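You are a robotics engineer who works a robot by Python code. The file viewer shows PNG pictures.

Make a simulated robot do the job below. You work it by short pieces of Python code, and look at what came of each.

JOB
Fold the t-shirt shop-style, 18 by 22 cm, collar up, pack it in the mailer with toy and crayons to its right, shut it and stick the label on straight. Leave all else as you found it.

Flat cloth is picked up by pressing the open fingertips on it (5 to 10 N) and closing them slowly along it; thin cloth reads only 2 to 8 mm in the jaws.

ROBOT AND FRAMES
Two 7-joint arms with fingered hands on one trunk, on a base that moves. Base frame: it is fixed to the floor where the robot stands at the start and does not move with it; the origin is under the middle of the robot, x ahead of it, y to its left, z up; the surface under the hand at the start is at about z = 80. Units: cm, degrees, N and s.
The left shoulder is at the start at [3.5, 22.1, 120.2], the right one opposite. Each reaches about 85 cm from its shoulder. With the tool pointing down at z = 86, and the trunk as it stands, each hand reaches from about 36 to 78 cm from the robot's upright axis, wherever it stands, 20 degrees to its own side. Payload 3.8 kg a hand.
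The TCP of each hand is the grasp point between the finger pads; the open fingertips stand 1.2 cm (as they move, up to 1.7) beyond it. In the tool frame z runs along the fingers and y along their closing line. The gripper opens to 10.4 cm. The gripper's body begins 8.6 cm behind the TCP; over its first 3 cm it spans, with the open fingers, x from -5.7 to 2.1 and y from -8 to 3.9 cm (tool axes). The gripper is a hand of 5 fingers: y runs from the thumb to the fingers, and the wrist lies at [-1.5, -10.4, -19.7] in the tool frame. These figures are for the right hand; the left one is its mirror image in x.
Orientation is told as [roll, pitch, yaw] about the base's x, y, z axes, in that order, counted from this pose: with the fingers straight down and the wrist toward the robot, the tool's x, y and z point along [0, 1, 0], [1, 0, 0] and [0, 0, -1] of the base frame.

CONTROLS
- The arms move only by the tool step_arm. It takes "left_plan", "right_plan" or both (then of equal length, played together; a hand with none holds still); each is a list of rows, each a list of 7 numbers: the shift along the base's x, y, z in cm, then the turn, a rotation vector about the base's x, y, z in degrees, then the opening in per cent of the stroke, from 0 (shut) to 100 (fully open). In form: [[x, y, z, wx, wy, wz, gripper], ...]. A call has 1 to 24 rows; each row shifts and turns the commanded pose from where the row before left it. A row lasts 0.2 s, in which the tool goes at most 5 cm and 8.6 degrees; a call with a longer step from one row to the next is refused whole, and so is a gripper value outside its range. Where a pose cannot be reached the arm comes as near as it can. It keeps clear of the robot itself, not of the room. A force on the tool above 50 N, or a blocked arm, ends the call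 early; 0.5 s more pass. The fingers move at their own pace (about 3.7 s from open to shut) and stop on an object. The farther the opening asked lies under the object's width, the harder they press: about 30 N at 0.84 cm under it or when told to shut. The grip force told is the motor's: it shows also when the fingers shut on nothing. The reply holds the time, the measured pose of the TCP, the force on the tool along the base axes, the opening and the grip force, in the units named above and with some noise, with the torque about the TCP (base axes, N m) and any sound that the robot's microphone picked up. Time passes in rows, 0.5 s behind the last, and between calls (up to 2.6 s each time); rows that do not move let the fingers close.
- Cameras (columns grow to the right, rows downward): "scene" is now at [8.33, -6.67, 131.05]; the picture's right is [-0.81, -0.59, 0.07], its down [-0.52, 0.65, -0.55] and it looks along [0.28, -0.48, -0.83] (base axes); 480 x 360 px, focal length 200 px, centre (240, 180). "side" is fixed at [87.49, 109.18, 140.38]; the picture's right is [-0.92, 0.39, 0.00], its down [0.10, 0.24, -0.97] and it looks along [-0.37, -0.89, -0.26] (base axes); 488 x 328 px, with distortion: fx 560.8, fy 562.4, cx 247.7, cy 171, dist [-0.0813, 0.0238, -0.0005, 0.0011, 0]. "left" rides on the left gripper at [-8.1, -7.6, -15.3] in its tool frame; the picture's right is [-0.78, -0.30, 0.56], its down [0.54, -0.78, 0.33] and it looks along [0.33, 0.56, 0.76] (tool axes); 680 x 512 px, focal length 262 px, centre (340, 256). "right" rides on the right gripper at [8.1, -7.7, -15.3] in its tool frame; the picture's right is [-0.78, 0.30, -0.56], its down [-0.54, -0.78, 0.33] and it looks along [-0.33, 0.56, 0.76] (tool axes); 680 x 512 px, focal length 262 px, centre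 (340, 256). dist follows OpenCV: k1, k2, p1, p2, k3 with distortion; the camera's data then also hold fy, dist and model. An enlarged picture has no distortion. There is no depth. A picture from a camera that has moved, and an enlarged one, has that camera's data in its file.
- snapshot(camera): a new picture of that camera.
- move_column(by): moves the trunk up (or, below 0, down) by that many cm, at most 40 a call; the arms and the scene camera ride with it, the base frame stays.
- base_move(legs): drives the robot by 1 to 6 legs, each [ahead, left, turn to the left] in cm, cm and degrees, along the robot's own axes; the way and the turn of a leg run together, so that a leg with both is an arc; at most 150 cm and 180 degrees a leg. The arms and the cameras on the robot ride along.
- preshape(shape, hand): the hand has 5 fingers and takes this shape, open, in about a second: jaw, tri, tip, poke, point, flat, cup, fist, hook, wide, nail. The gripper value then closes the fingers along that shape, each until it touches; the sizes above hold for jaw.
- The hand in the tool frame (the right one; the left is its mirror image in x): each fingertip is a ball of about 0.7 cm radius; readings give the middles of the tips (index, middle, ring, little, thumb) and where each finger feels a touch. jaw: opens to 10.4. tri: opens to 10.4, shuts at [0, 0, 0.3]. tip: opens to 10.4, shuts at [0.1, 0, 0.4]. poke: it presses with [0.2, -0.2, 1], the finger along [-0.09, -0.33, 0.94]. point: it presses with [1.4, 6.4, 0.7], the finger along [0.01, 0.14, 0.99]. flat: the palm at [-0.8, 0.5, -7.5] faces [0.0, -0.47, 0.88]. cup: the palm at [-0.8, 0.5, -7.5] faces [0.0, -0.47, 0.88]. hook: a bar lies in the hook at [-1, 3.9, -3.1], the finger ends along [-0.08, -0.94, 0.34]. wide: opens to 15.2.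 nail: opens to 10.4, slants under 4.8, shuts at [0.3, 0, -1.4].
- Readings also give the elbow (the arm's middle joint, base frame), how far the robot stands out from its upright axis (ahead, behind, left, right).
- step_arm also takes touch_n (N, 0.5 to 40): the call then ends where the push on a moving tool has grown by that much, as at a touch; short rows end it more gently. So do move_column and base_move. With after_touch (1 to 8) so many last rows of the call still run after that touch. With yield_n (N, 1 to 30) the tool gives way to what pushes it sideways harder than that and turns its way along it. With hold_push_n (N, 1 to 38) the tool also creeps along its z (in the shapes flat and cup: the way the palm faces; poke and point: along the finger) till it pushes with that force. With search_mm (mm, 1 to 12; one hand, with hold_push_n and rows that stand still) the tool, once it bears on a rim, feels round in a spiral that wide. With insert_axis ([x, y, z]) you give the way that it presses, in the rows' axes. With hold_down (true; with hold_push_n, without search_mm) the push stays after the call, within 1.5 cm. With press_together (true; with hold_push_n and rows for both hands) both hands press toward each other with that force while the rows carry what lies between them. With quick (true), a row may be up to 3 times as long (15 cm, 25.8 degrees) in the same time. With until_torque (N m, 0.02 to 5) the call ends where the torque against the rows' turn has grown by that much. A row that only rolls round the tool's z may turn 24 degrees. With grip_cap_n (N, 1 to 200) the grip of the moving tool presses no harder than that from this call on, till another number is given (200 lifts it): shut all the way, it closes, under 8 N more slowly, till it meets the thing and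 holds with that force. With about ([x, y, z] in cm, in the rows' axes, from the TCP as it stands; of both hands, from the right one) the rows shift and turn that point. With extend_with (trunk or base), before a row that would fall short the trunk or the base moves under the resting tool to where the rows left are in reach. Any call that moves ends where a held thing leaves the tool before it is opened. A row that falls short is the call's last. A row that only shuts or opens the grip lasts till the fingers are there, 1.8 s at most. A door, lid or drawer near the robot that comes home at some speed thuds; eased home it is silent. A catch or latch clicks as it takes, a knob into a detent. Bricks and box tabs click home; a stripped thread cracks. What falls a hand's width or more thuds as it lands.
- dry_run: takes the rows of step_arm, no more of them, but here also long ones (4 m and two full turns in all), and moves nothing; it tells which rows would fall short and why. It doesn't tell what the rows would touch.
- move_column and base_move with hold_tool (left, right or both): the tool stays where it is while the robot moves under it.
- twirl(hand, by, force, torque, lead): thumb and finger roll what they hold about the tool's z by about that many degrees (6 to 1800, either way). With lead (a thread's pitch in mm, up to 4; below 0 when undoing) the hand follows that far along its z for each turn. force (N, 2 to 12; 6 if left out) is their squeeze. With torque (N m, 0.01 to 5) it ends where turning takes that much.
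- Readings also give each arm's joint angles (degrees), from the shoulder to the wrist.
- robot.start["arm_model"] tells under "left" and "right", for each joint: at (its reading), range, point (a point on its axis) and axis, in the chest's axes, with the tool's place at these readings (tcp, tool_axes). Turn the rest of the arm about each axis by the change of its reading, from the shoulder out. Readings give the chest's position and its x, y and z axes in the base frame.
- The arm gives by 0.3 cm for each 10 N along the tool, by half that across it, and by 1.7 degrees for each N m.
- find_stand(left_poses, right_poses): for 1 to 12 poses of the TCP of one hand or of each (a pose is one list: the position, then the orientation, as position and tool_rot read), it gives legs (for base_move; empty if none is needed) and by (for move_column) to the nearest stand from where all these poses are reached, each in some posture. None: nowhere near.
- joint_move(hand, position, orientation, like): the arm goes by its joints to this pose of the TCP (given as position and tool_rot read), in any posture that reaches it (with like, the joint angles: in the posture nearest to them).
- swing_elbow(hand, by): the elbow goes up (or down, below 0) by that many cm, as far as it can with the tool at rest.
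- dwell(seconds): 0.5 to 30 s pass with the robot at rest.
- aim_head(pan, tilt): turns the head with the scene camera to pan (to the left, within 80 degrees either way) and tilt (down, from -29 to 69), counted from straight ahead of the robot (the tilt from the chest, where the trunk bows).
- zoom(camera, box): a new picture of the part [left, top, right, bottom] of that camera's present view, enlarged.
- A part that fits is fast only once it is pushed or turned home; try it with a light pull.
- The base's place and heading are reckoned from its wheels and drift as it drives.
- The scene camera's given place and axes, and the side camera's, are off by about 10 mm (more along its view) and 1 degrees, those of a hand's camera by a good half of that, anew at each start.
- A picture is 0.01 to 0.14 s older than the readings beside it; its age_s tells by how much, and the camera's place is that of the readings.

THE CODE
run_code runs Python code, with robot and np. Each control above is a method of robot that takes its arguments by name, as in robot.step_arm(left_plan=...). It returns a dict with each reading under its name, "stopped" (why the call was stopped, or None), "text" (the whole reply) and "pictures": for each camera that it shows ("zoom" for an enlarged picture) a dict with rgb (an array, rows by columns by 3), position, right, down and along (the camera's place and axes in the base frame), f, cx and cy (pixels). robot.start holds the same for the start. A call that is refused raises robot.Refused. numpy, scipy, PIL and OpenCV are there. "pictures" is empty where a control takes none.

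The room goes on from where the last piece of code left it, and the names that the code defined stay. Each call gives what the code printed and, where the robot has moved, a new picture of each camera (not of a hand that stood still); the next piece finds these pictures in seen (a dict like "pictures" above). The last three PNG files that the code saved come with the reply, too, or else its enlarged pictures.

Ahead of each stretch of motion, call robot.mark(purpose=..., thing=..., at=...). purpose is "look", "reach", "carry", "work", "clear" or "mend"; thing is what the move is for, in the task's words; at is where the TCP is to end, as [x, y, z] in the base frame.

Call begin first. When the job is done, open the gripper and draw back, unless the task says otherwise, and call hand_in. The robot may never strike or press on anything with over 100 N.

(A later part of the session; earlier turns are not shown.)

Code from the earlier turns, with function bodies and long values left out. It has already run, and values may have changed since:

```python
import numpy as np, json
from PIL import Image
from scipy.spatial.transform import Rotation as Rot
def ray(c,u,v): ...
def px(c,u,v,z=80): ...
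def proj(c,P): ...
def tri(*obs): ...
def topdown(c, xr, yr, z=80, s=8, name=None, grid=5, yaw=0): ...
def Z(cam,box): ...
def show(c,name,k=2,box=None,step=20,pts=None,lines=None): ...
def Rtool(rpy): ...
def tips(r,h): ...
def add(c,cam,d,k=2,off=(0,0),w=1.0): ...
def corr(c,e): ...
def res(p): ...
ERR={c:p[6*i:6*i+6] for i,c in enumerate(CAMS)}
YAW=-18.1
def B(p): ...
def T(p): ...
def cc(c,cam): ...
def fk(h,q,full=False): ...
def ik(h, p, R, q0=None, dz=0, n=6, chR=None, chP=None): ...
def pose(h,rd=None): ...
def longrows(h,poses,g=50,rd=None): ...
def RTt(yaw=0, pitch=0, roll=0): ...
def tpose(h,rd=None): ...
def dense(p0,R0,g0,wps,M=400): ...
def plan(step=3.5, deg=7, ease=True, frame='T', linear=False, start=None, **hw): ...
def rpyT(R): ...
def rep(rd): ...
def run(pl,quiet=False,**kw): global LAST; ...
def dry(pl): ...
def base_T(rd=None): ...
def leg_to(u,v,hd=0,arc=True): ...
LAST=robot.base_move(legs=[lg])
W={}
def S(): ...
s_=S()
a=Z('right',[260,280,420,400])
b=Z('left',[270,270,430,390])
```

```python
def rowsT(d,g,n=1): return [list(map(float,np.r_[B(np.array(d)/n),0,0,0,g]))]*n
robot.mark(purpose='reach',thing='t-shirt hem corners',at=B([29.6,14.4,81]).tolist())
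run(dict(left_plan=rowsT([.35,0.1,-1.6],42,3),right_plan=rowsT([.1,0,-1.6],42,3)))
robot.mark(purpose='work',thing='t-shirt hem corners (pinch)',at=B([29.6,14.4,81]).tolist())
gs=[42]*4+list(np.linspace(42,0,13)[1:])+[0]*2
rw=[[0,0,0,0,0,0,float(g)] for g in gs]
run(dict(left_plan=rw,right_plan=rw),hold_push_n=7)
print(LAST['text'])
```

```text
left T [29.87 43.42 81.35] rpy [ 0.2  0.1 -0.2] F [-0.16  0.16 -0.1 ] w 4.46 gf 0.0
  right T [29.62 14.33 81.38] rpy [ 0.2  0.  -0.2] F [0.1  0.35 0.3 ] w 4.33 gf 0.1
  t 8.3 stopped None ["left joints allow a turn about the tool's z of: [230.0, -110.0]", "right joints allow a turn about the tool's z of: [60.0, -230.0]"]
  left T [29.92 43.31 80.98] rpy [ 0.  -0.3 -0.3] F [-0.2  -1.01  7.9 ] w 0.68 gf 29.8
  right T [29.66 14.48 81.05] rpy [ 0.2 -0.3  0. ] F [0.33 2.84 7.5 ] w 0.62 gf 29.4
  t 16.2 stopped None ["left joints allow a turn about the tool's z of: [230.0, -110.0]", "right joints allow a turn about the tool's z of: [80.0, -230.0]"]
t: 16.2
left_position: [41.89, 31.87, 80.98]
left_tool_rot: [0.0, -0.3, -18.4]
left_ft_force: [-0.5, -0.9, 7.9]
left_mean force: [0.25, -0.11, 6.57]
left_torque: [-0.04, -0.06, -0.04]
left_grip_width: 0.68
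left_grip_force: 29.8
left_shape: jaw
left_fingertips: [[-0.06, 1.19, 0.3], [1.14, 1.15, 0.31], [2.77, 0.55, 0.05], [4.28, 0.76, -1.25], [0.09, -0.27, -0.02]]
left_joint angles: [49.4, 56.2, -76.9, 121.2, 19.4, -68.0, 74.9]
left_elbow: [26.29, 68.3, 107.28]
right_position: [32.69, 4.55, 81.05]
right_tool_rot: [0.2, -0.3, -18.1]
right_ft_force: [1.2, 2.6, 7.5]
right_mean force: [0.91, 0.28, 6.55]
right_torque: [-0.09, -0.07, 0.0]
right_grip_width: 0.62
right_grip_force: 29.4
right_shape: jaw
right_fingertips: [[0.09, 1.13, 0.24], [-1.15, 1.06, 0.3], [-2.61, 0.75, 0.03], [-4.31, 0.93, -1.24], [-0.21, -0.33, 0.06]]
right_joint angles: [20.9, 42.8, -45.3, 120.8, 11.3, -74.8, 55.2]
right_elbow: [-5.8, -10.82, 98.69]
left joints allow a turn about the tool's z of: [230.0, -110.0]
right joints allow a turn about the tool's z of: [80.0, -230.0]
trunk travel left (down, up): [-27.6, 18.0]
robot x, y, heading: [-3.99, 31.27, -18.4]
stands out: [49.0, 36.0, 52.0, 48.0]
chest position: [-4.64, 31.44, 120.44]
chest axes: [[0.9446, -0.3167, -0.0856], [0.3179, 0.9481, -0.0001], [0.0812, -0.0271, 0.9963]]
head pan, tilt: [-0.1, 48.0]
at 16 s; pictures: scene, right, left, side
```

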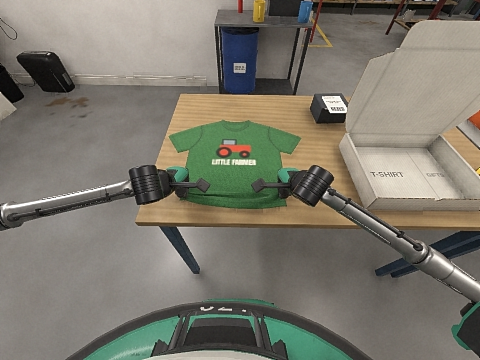

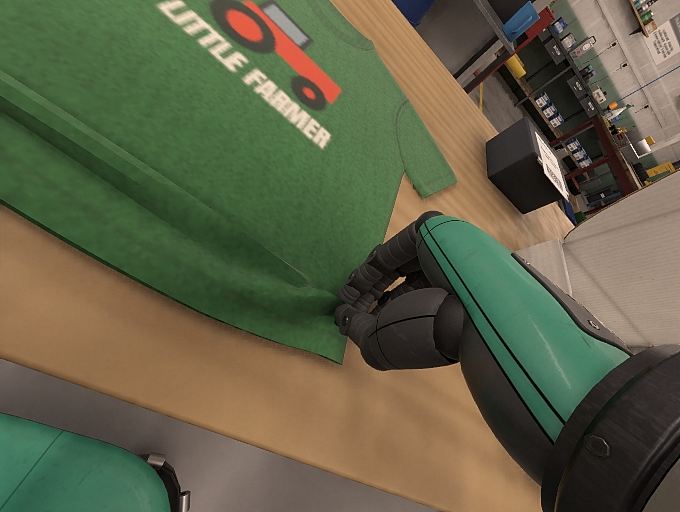

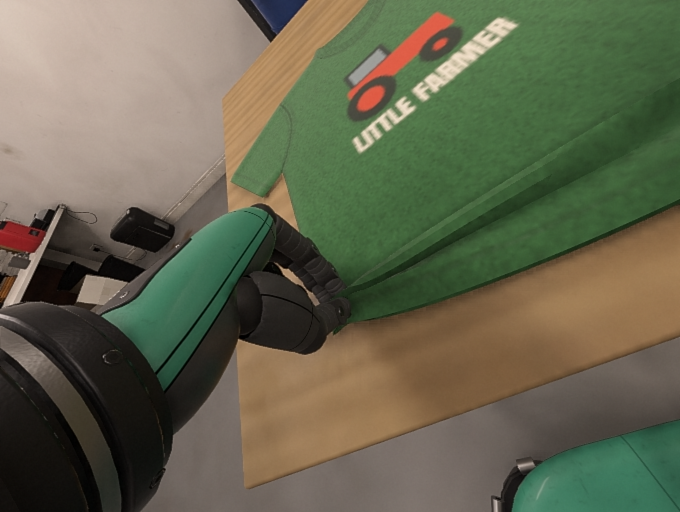

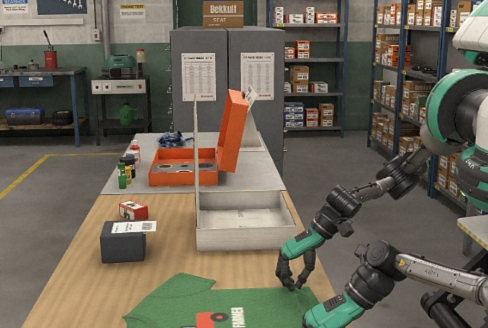

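```python
a=Z('right',[240,240,420,375]);b=Z('left',[260,240,440,375])
Image.fromarray(np.hstack([b['rgb'],a['rgb']])).save('a.png')
show(Z('scene',[160,110,310,222]),'b.png',step=0)
```

```text
at 16 s; pictures: a.png, b.png
```

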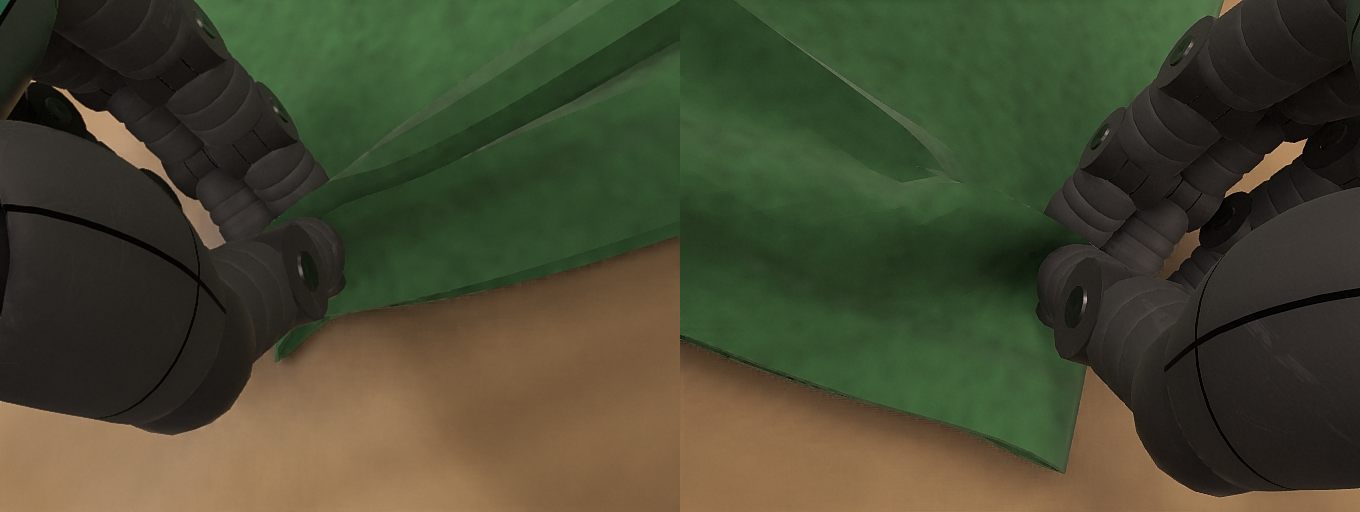

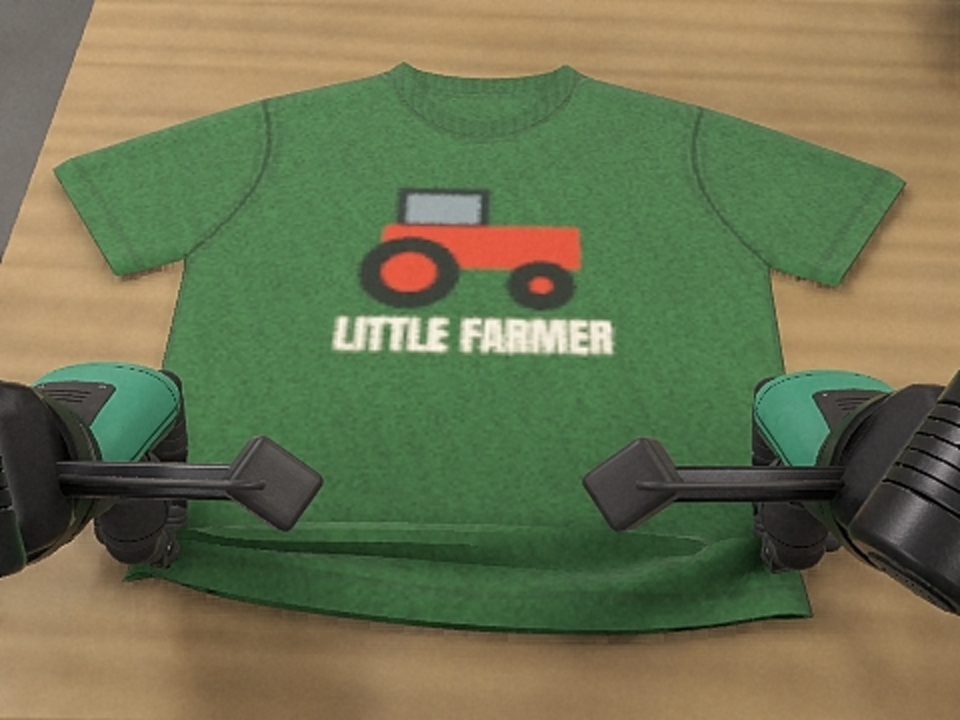

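```python
robot.mark(purpose='work',thing='t-shirt (turn face down)',at=B([24.5,14.3,122]).tolist())
W={}
for h,s in(('left',1),('right',-1)):
    v=28.9+s*14.55
    W[h]=[([30,v,86],RTt(0)),([29,v,102],None),([24.5,v,122],None)]
run(plan(**W,step=2.4))
```

```text
left T [ 24.47  43.51 121.55] rpy [0.1 0.2 0.2] F [-0.07 -0.44 -0.4 ] w 0.59 gf 30.1
  right T [ 24.45  14.21 121.58] rpy [-0.3  0.4  0.1] F [-0.16  0.48 -0.7 ] w 0.34 gf 29.9
  t 20.5 stopped None ["left joints allow a turn about the tool's z of: [180.0, -130.0]", "right joints allow a turn about the tool's z of: [140.0, -180.0]"]
at 21 s; pictures: scene, right, left, side
```

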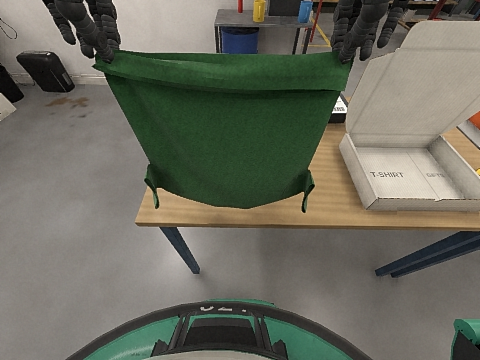

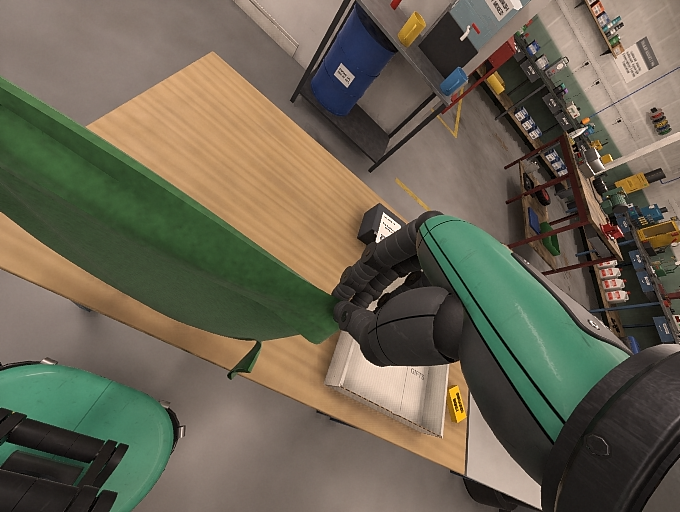

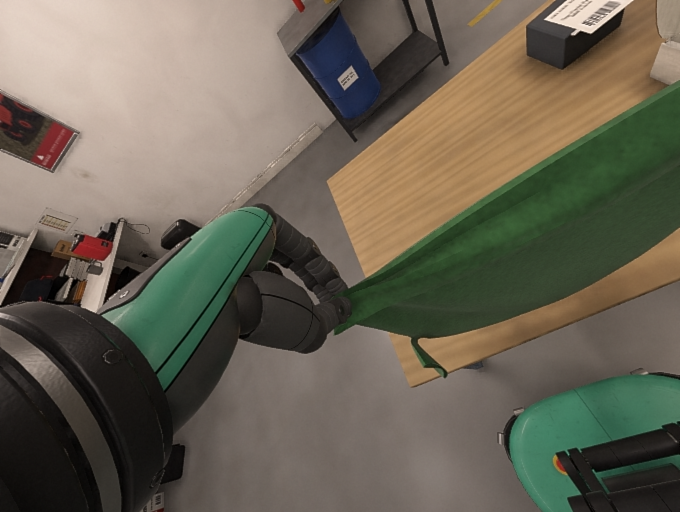

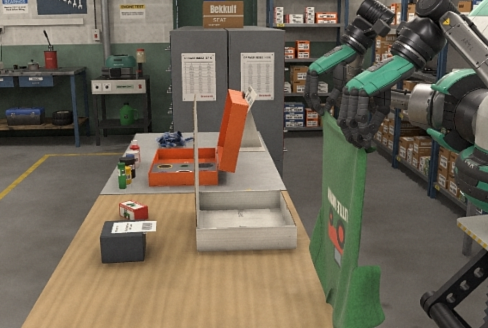

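```python
S3=S()
a=Z('scene',[80,40,370,257]);show(a,'a.png',step=0)
b=Z('side',[270,210,420,328]);show(b,'b.png',step=0)
ZC=cc(Z('right',[400,350,520,440]),'right');show(ZC,'c.png',k=1.5)
```

```text
at 24 s; pictures: a.png, b.png, c.png
```

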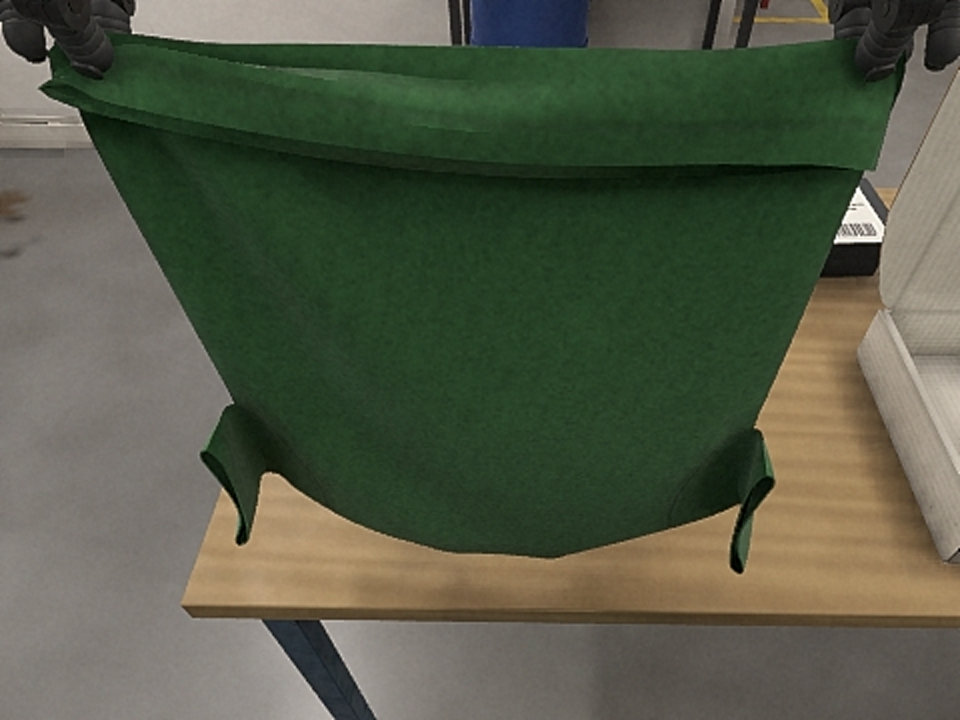

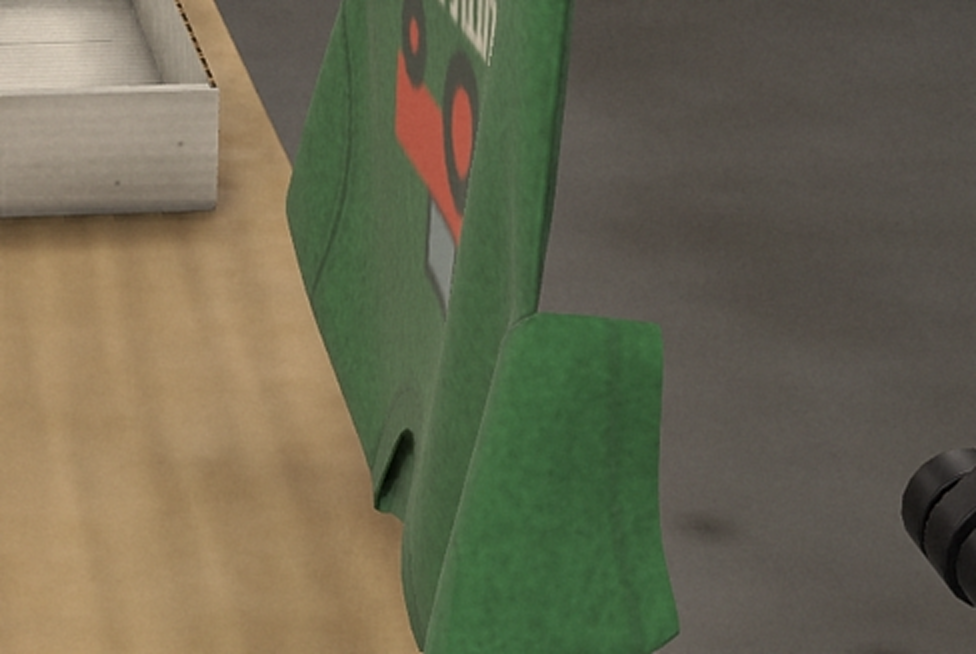

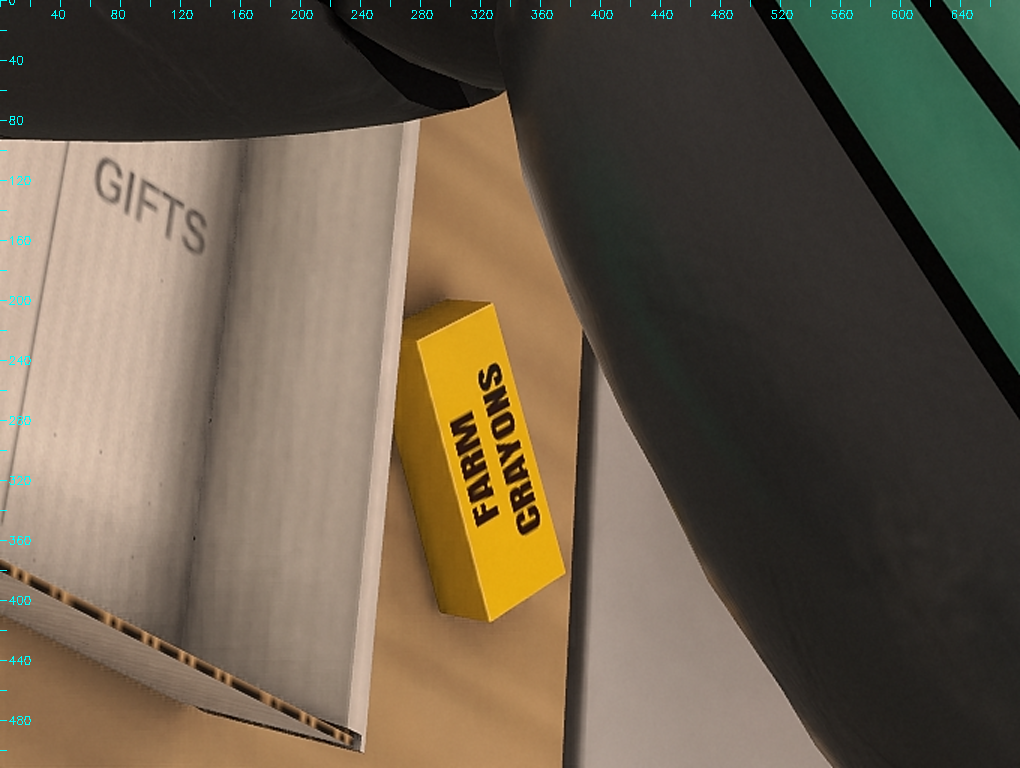

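```python
p,e=tri((cc(a,'scene'),553/2,557/2),(cc(b,'side'),375/2,508/2));print('collar tip',T(p),e)
robot.mark(purpose='work',thing='t-shirt (turn face down)',at=B([44,14.3,102]).tolist())
W={}
for h,s in(('left',1),('right',-1)):
    v=28.9+s*14.55
    W[h]=[([27,v,119.3],RTt(0)),([43.5,v,102.5],None)]
run(plan(**W,step=2.0))
```

```text
collar tip [25.17 24.61 82.02] [0.23, 0.23]
  left T [ 43.5   43.55 102.49] rpy [-0.1  0.2  0.2] F [-0.22 -0.28 -0.2 ] w 0.59 gf 29.7
  right T [ 43.48  14.35 102.46] rpy [ 0.2  0.1 -0.2] F [ 0.22  0.6  -0.1 ] w 0.34 gf 29.8
  t 27.9 stopped None ["left joints allow a turn about the tool's z of: [130.0, -130.0]", "right joints allow a turn about the tool's z of: [130.0, -130.0]"]
at 28 s; pictures: scene, right, left, side
```

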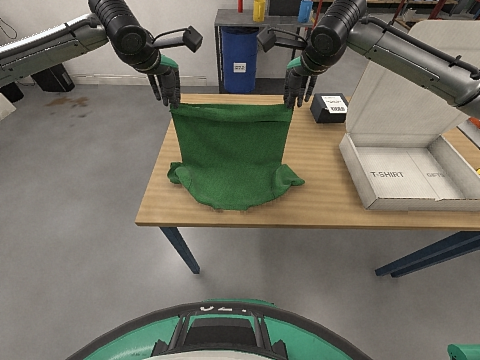

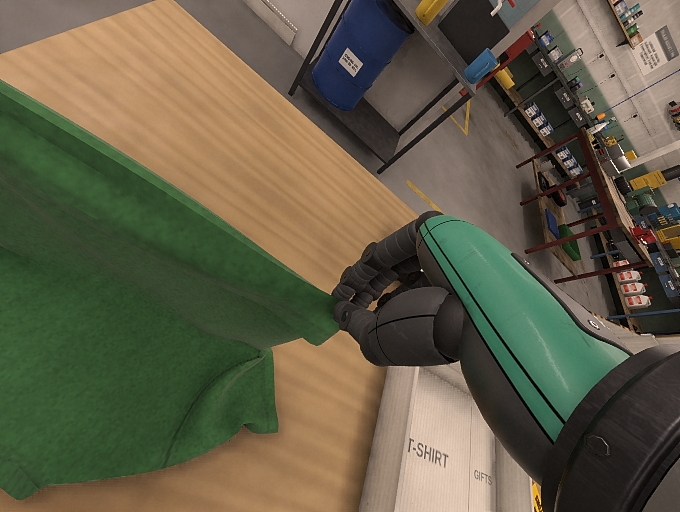

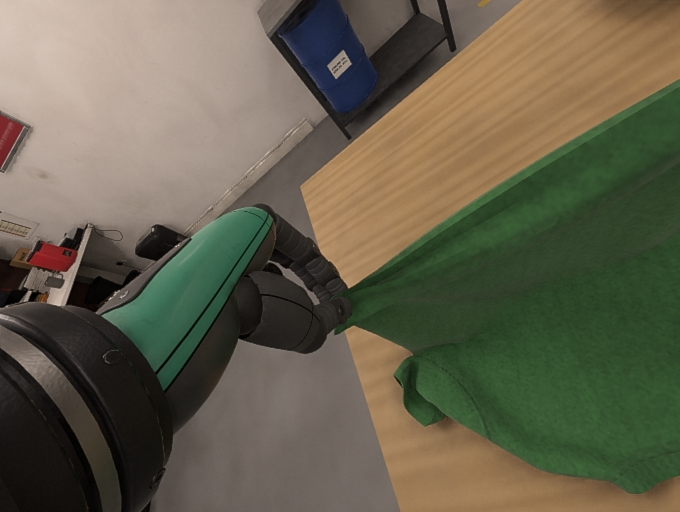

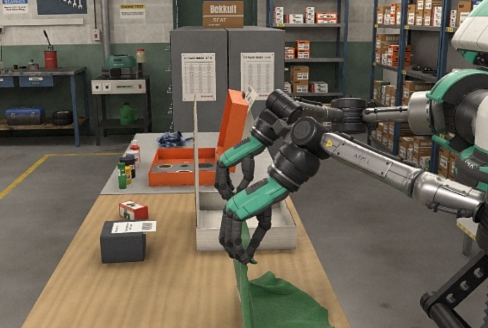

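```python
show(Z('scene',[155,110,315,230]),'a.png',step=0)
a=Z('right',[150,320,330,455]);b=Z('left',[360,320,540,455])
Image.fromarray(np.hstack([b['rgb'],a['rgb']])).save('b.png')
```

```text
at 29 s; pictures: a.png, b.png
```

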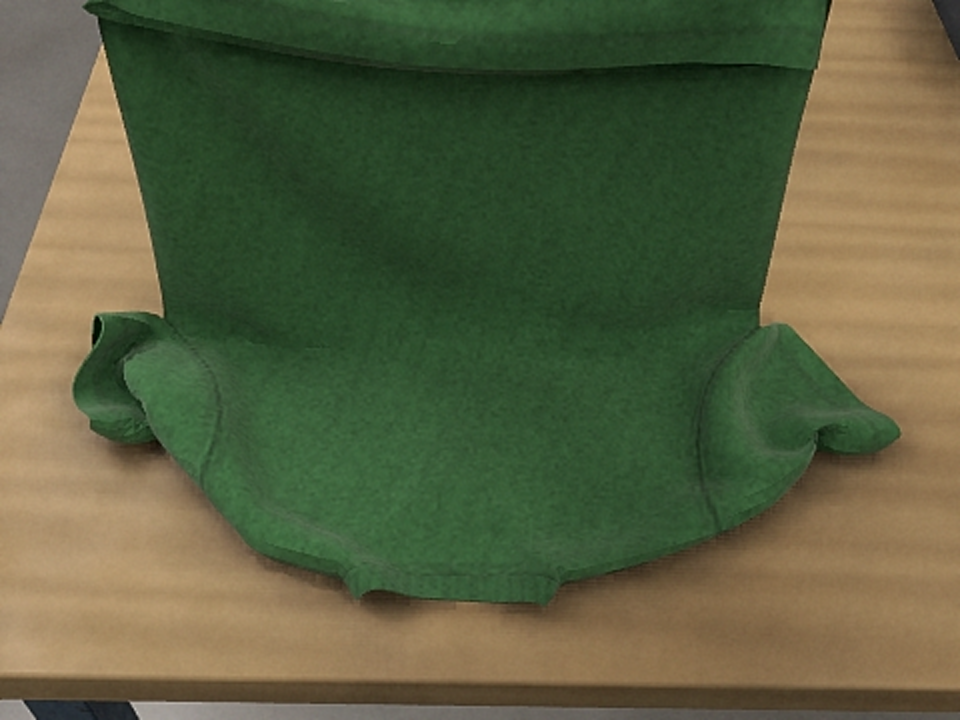

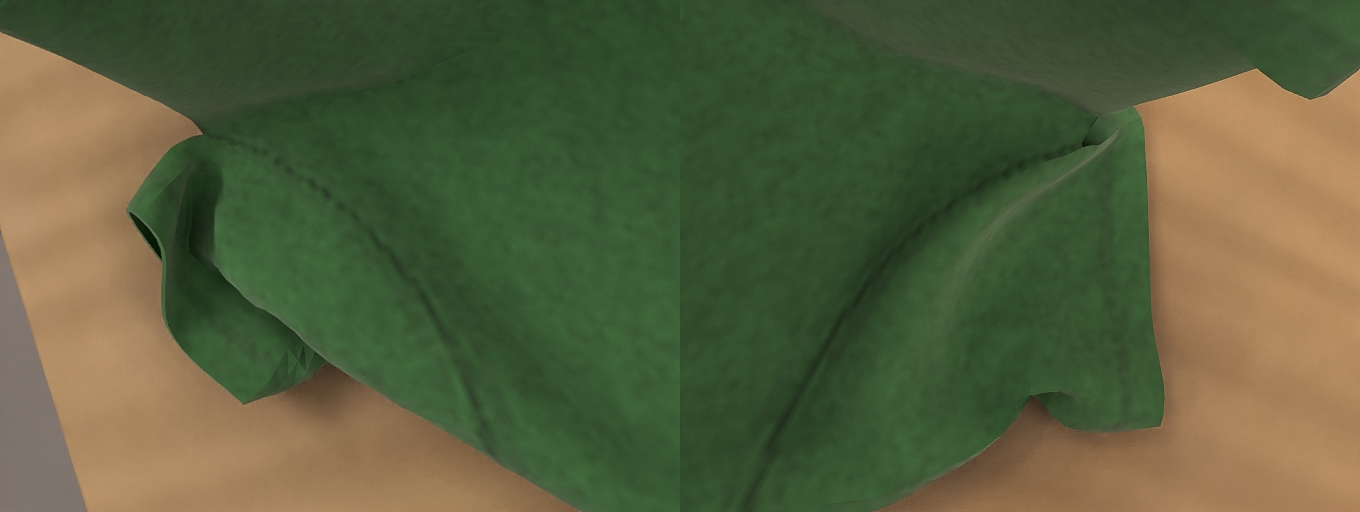

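```python
robot.mark(purpose='work',thing='t-shirt (turn face down)',at=B([66,14.3,82]).tolist())
LAST=robot.base_move(legs=[leg_to(-2.3,28.8)],hold_tool='both');rep(LAST);print(base_T())
W={}
for h,s in(('left',1),('right',-1)):
    v=28.9+s*14.55
    W[h]=[([54.5,v,92.5],RTt(0)),([63,v,85],None),([66,v,82.2],None)]
pl=plan(**W,step=2.0);dry(pl)
if not LAST['stopped']: run(pl)
```

```text
left T [ 43.36  43.86 102.56] rpy [-0.1  0.1  0.4] F [-0.16 -0.16 -0.4 ] w 0.59 gf 30.1
  right T [ 43.65  14.71 102.48] rpy [0.3 0.1 0.5] F [ 0.38  0.44 -0.5 ] w 0.34 gf 30.0
  t 31.7 stopped None []
[-2.26 28.86  0.3 ]
17 rows: every row is in reach
  left T [65.95 43.43 82.17] rpy [-0.1 -0.1 -0.1] F [-0.38 -0.12 -0.2 ] w 0.58 gf 30.1
  right T [65.99 14.33 82.22] rpy [ 0.1 -0.1  0.1] F [-0.38  0.51  0.2 ] w 0.34 gf 30.1
  t 36.2 stopped None ["left joints allow a turn about the tool's z of: [40.0, -50.0]", "right joints allow a turn about the tool's z of: [50.0, -50.0]"]
at 36 s; pictures: scene, right, left, side
```

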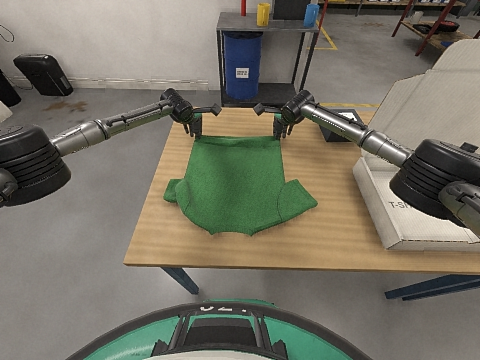

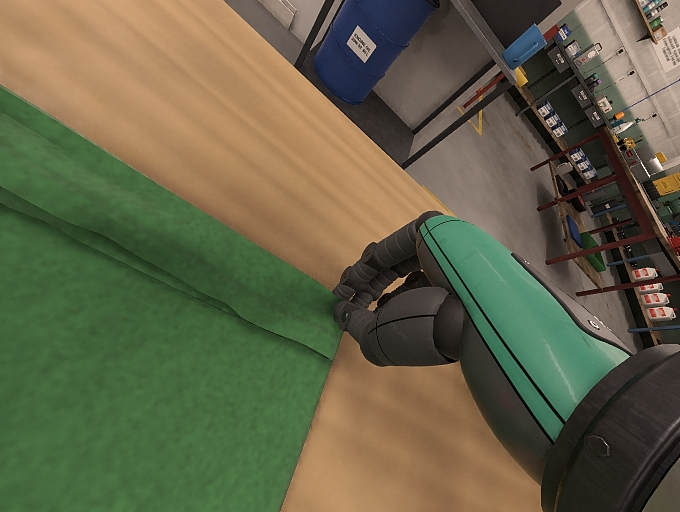

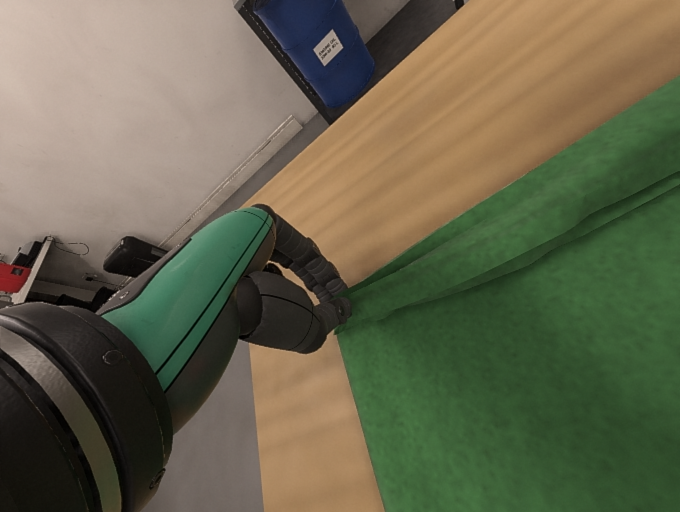

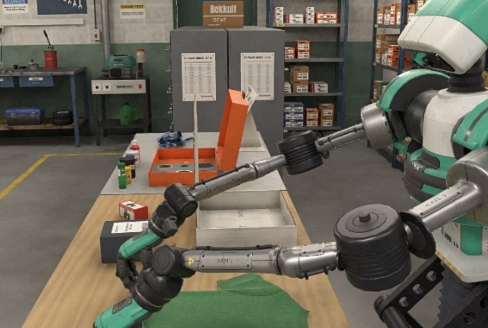

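```python
def look(box=[150,120,330,255],xr=(18,80),yr=(-4,60),name='a.png',z=80.3,s=13):
    c=cc(Z('scene',box),'scene');show(c,'raw.png',step=0);topdown(c,xr,yr,z=z,yaw=YAW,s=s,name=name);return c
c=look()
show(Z('scene',[155,165,225,217]),'b.png',step=0)
```

```text
at 36 s; pictures: raw.png, a.png, b.png
```

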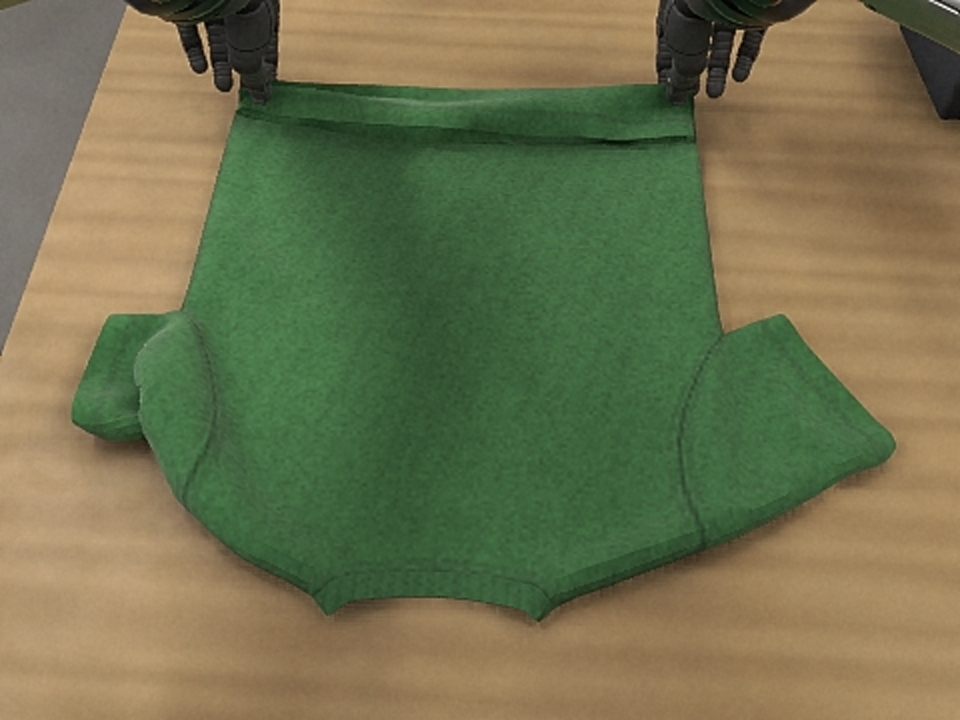

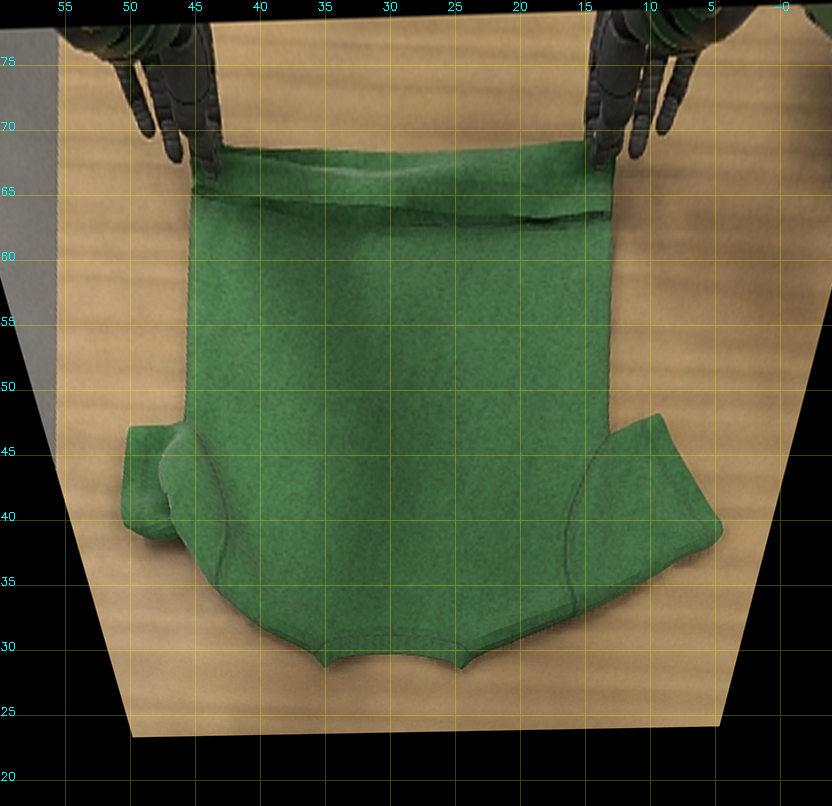

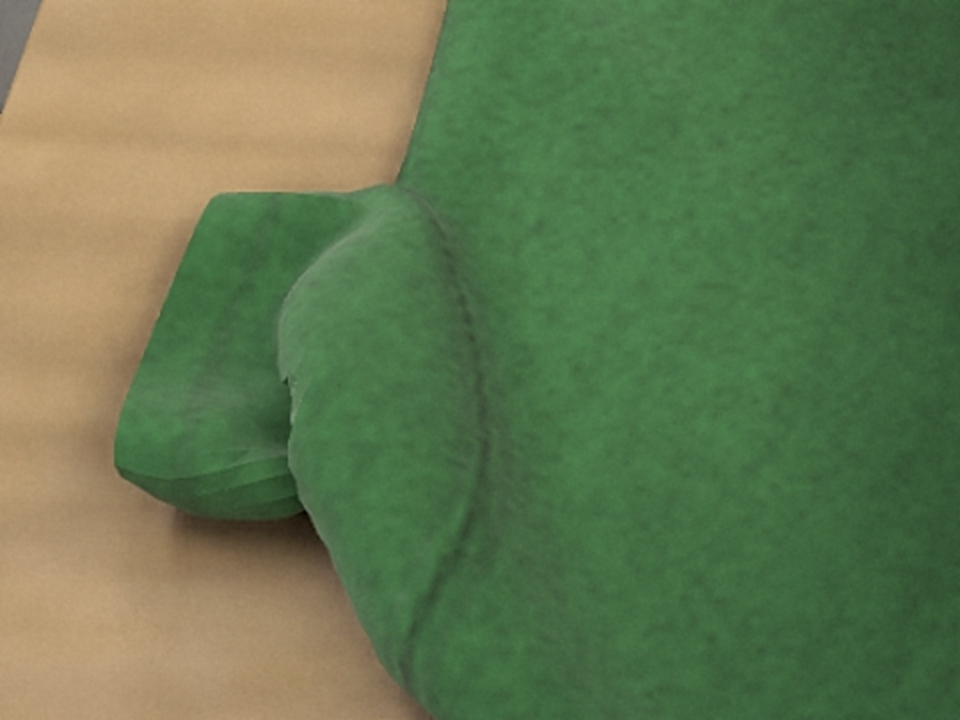

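```python
robot.mark(purpose='clear',thing='t-shirt hem',at=B([67,14.3,88]).tolist())
rw=rowsT([0.4,0,-0.15],6)+rowsT([0.4,0,-0.15],12)+rowsT([0.5,0,0],18)+rowsT([0.6,0,0],24)+rowsT([0.8,0,0],30)+rowsT([0.8,0,0.3],35)+rowsT([0.4,0,1.2],38)+rowsT([-.6,0,2.5],40)+rowsT([-1.5,0,2],40)
pl=dict(left_plan=rw,right_plan=rw);dry(pl);run(pl)
c=look()
```

```text
9 rows: every row is in reach
  left T [67.77 43.52 87.98] rpy [ 0.  -0.4 -0. ] F [ 0.03  0.22 -0.3 ] w 4.1 gf 0.2
  right T [67.68 14.33 87.93] rpy [-0.2 -0.2  0. ] F [ 0.1   0.35 -0.4 ] w 3.93 gf 0.1
  t 38.6 stopped None ["left joints allow a turn about the tool's z of: [40.0, -50.0]", "right joints allow a turn about the tool's z of: [50.0, -40.0]"]
at 39 s; pictures: scene, right, left, side, raw.png, a.png
```

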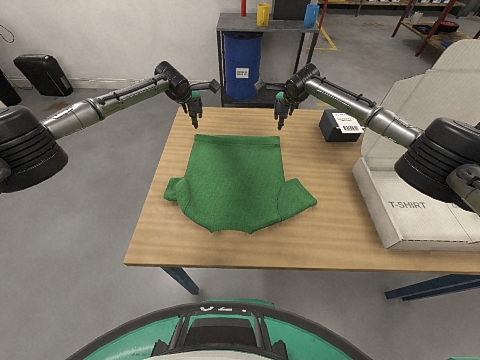

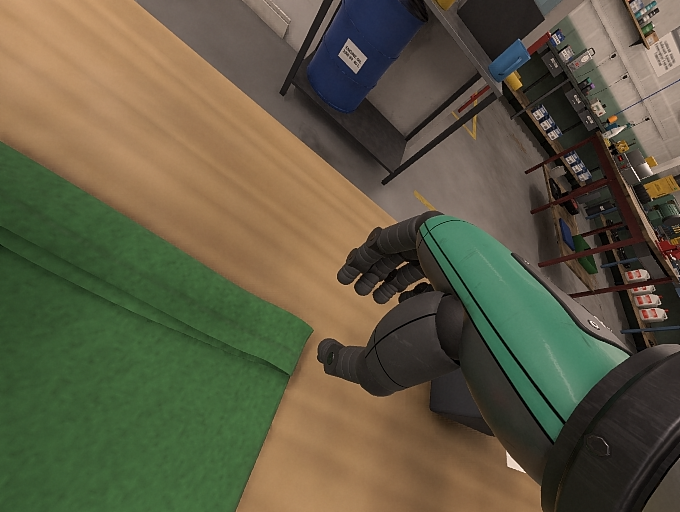

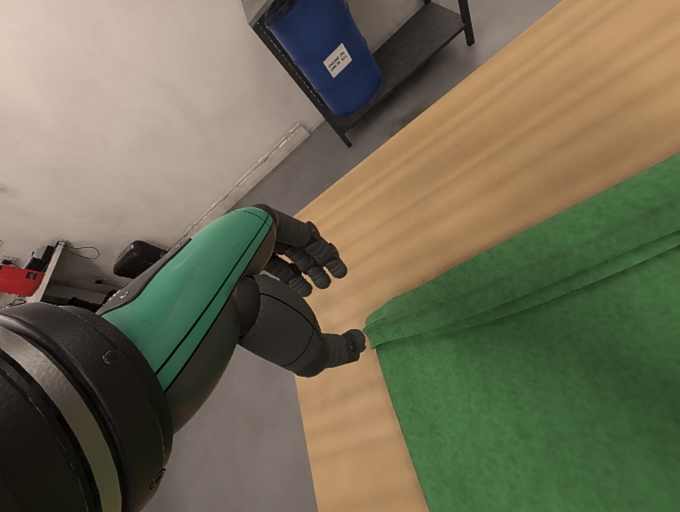

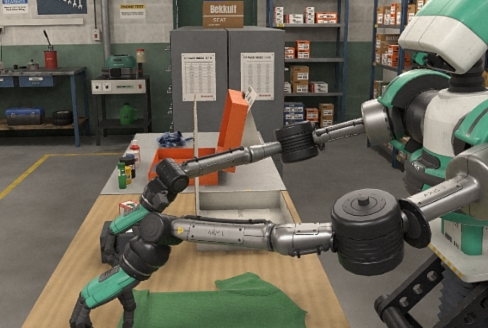

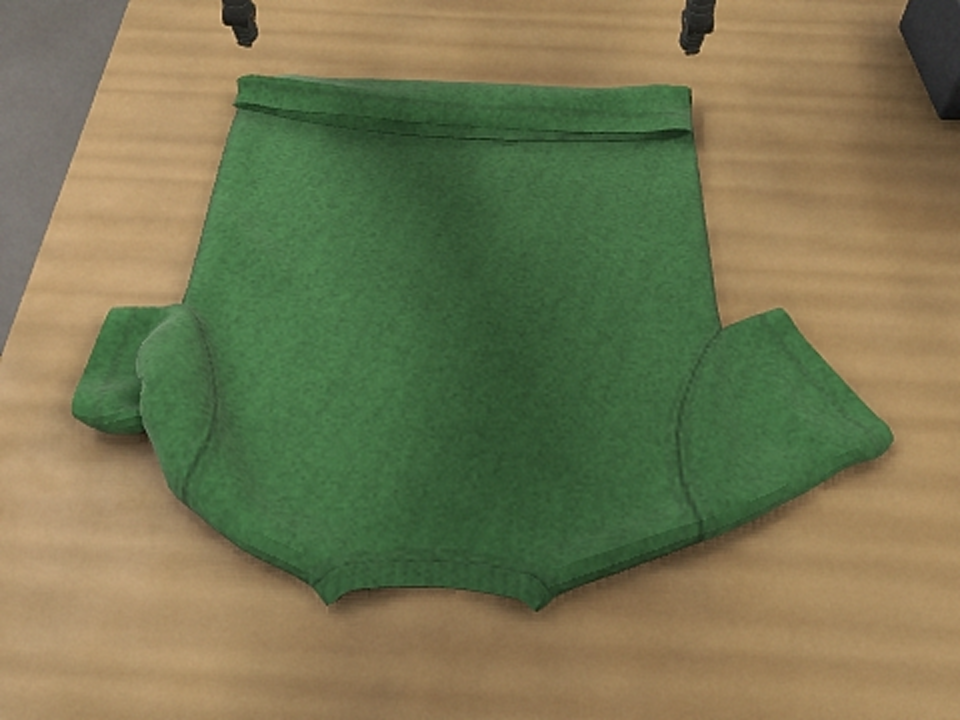

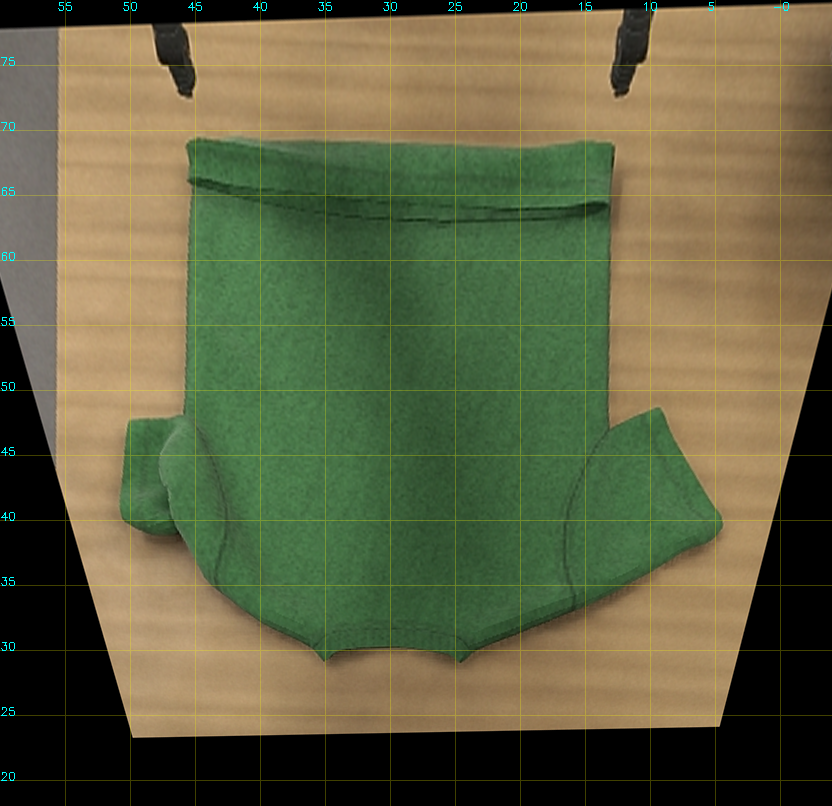

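```python
s_=S()
a=Z('right',[210,295,350,400]);b=Z('left',[345,280,485,385])
Image.fromarray(np.hstack([b['rgb'],a['rgb']])).save('a.png')
sd=Z('side',[100,255,210,328]);show(sd,'b.png')
c2=Z('scene',[188,122,290,165]);show(c2,'c.png')
p,e=tri((s_['right'],313,331),(c,692/2,88/2));print(T(p),e)
p,e=tri((s_['right'],291,375),(c,691/2,132/2));print(T(p),e)
p,e=tri((s_['left'],372,349),(c,234/2,103/2));print(T(p),e)
p,e=tri((s_['left'],368,317),(c,240/2,77/2));print(T(p),e)
```

```text
[67.81 12.85 81.11] [0.0, 0.0]
[63.81 13.17 80.65] [0.1, 0.1]
[65.97 45.52 80.59] [0.13, 0.13]
[69.13 45.32 80.12] [0.22, 0.22]
at 39 s; pictures: a.png, b.png, c.png
```

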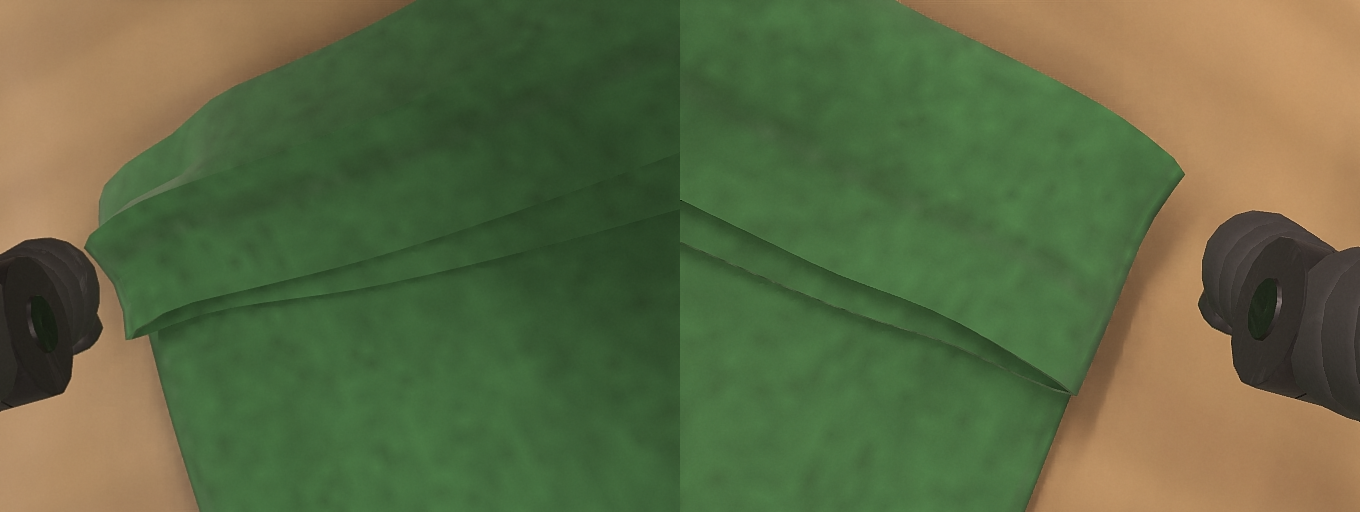

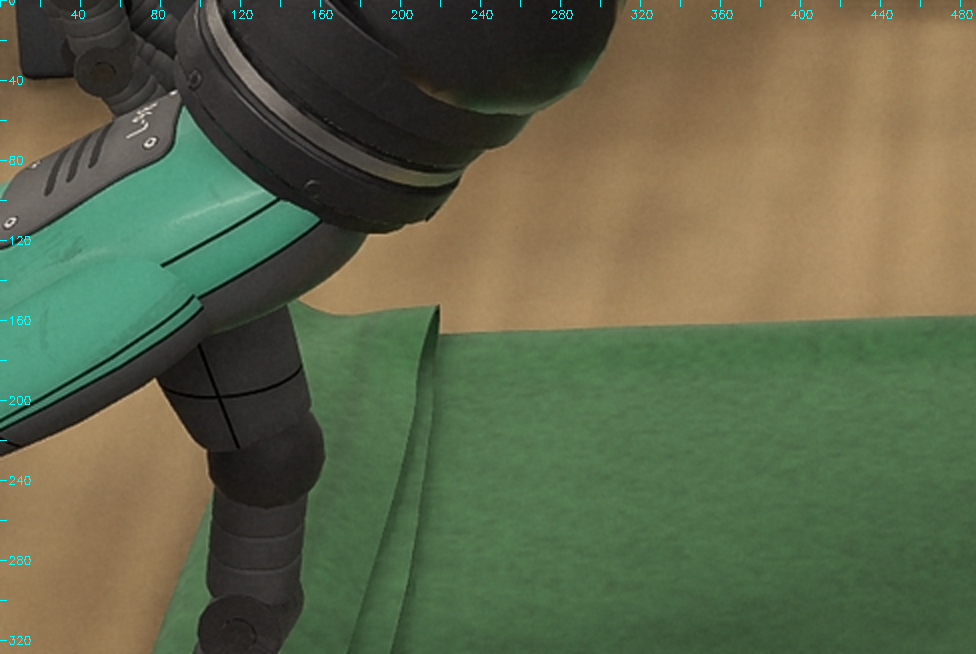

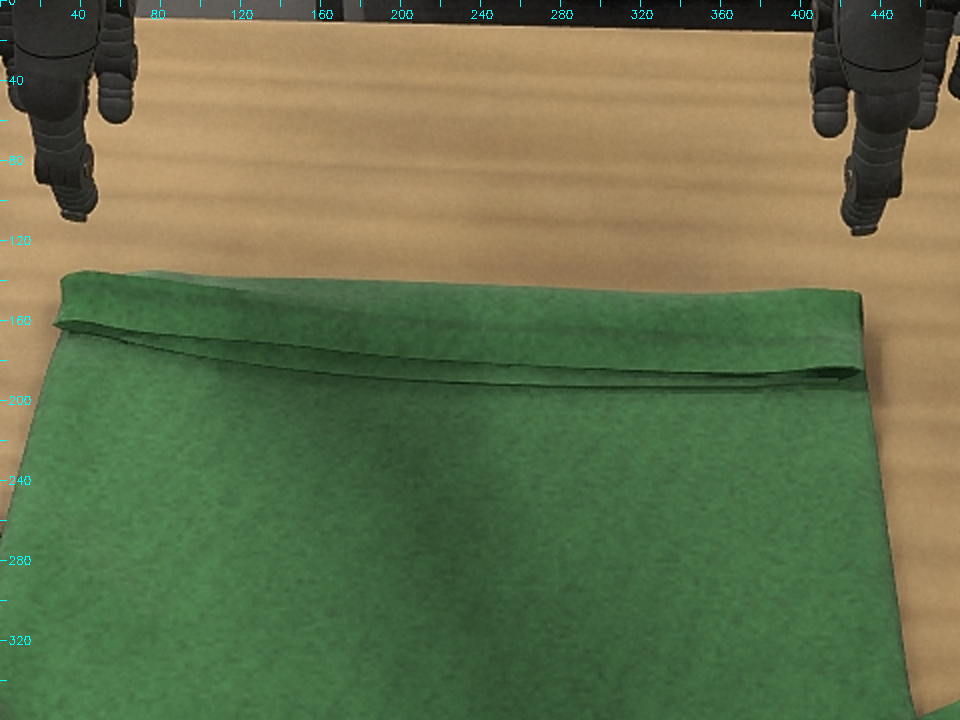

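```python
def spread_pose(ut,v,w,dl):
    sep=w+1.44;R=RTt(0,-np.degrees(np.arctan(dl/sep)))
    return np.array([ut,v,80.7])-R@np.array([0,-sep/2,.27]),R
SP={'left':(63.9,43.6,8.9),'right':(62.3,14.9,10.3)}
robot.mark(purpose='mend',thing='t-shirt hem (roll flat)',at=B([63.7,14.9,81.3]).tolist())
W={};st0={}
for h,(ut,v,w1) in SP.items():
    p,R=spread_pose(ut,v,1.4,.45)
    W[h]=[(p+[.3,0,3],R,13.5),(p+[0,0,.3],R,13.5)];st0[h]=(p,R)
run(plan(**W,step=1.2))
N=20;pl={}
for h,(ut,v,w1) in SP.items():
    rows=[[0,0,0,0,0,0,13.5]]*3;p,R=st0[h]
    for i in range(1,N+1):
        w=1.4+(w1-1.4)*i/N;q,Q=spread_pose(ut,v,w,.45-.15*i/N)
        rows.append(list(map(float,np.r_[B(q-p),B(np.degrees(Rot.from_matrix(Q@R.T).as_rotvec())),w/10.4*100])));p,R=q,Q
    pl[h+'_plan']=rows
dry(pl)
run(pl,hold_push_n=5)
c=look()
```

```text
left T [65.32 43.57 81.38] rpy [-0.1 -8.4  0.1] F [-0.51 -0.06  0.4 ] w 1.32 gf 0.0
  right T [63.81 14.91 81.47] rpy [-0.1 -8.6 -0. ] F [0.   0.32 0.2 ] w 1.27 gf 0.0
  t 40.7 stopped None ["left joints allow a turn about the tool's z of: [20.0, -70.0]", "right joints allow a turn about the tool's z of: [70.0, -30.0]"]
23 rows: every row is in reach
  left T [65.34 43.57 81.36] rpy [ 0.  -8.4  0.1] F [-0.44 -0.25  0.4 ] w 1.32 gf 0.1
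  right T [63.79 14.92 81.45] rpy [-0.1 -8.6 -0. ] F [-0.12  0.38  0.2 ] w 1.26 gf 0.1
  t 41.7 stopped stopped in row 1 (right hand): the held thing left the tool; the commanded pose is now the measured one ["left joints allow a turn about the tool's z of: [20.0, -70.0]", "right joints allow a turn about the tool's z of: [80.0, -30.0]", 'stopped in row 1 (right hand): the held thing left the tool; the commanded pose is now the measured one']
at 42 s; pictures: scene, right, left, side, raw.png, a.png
```

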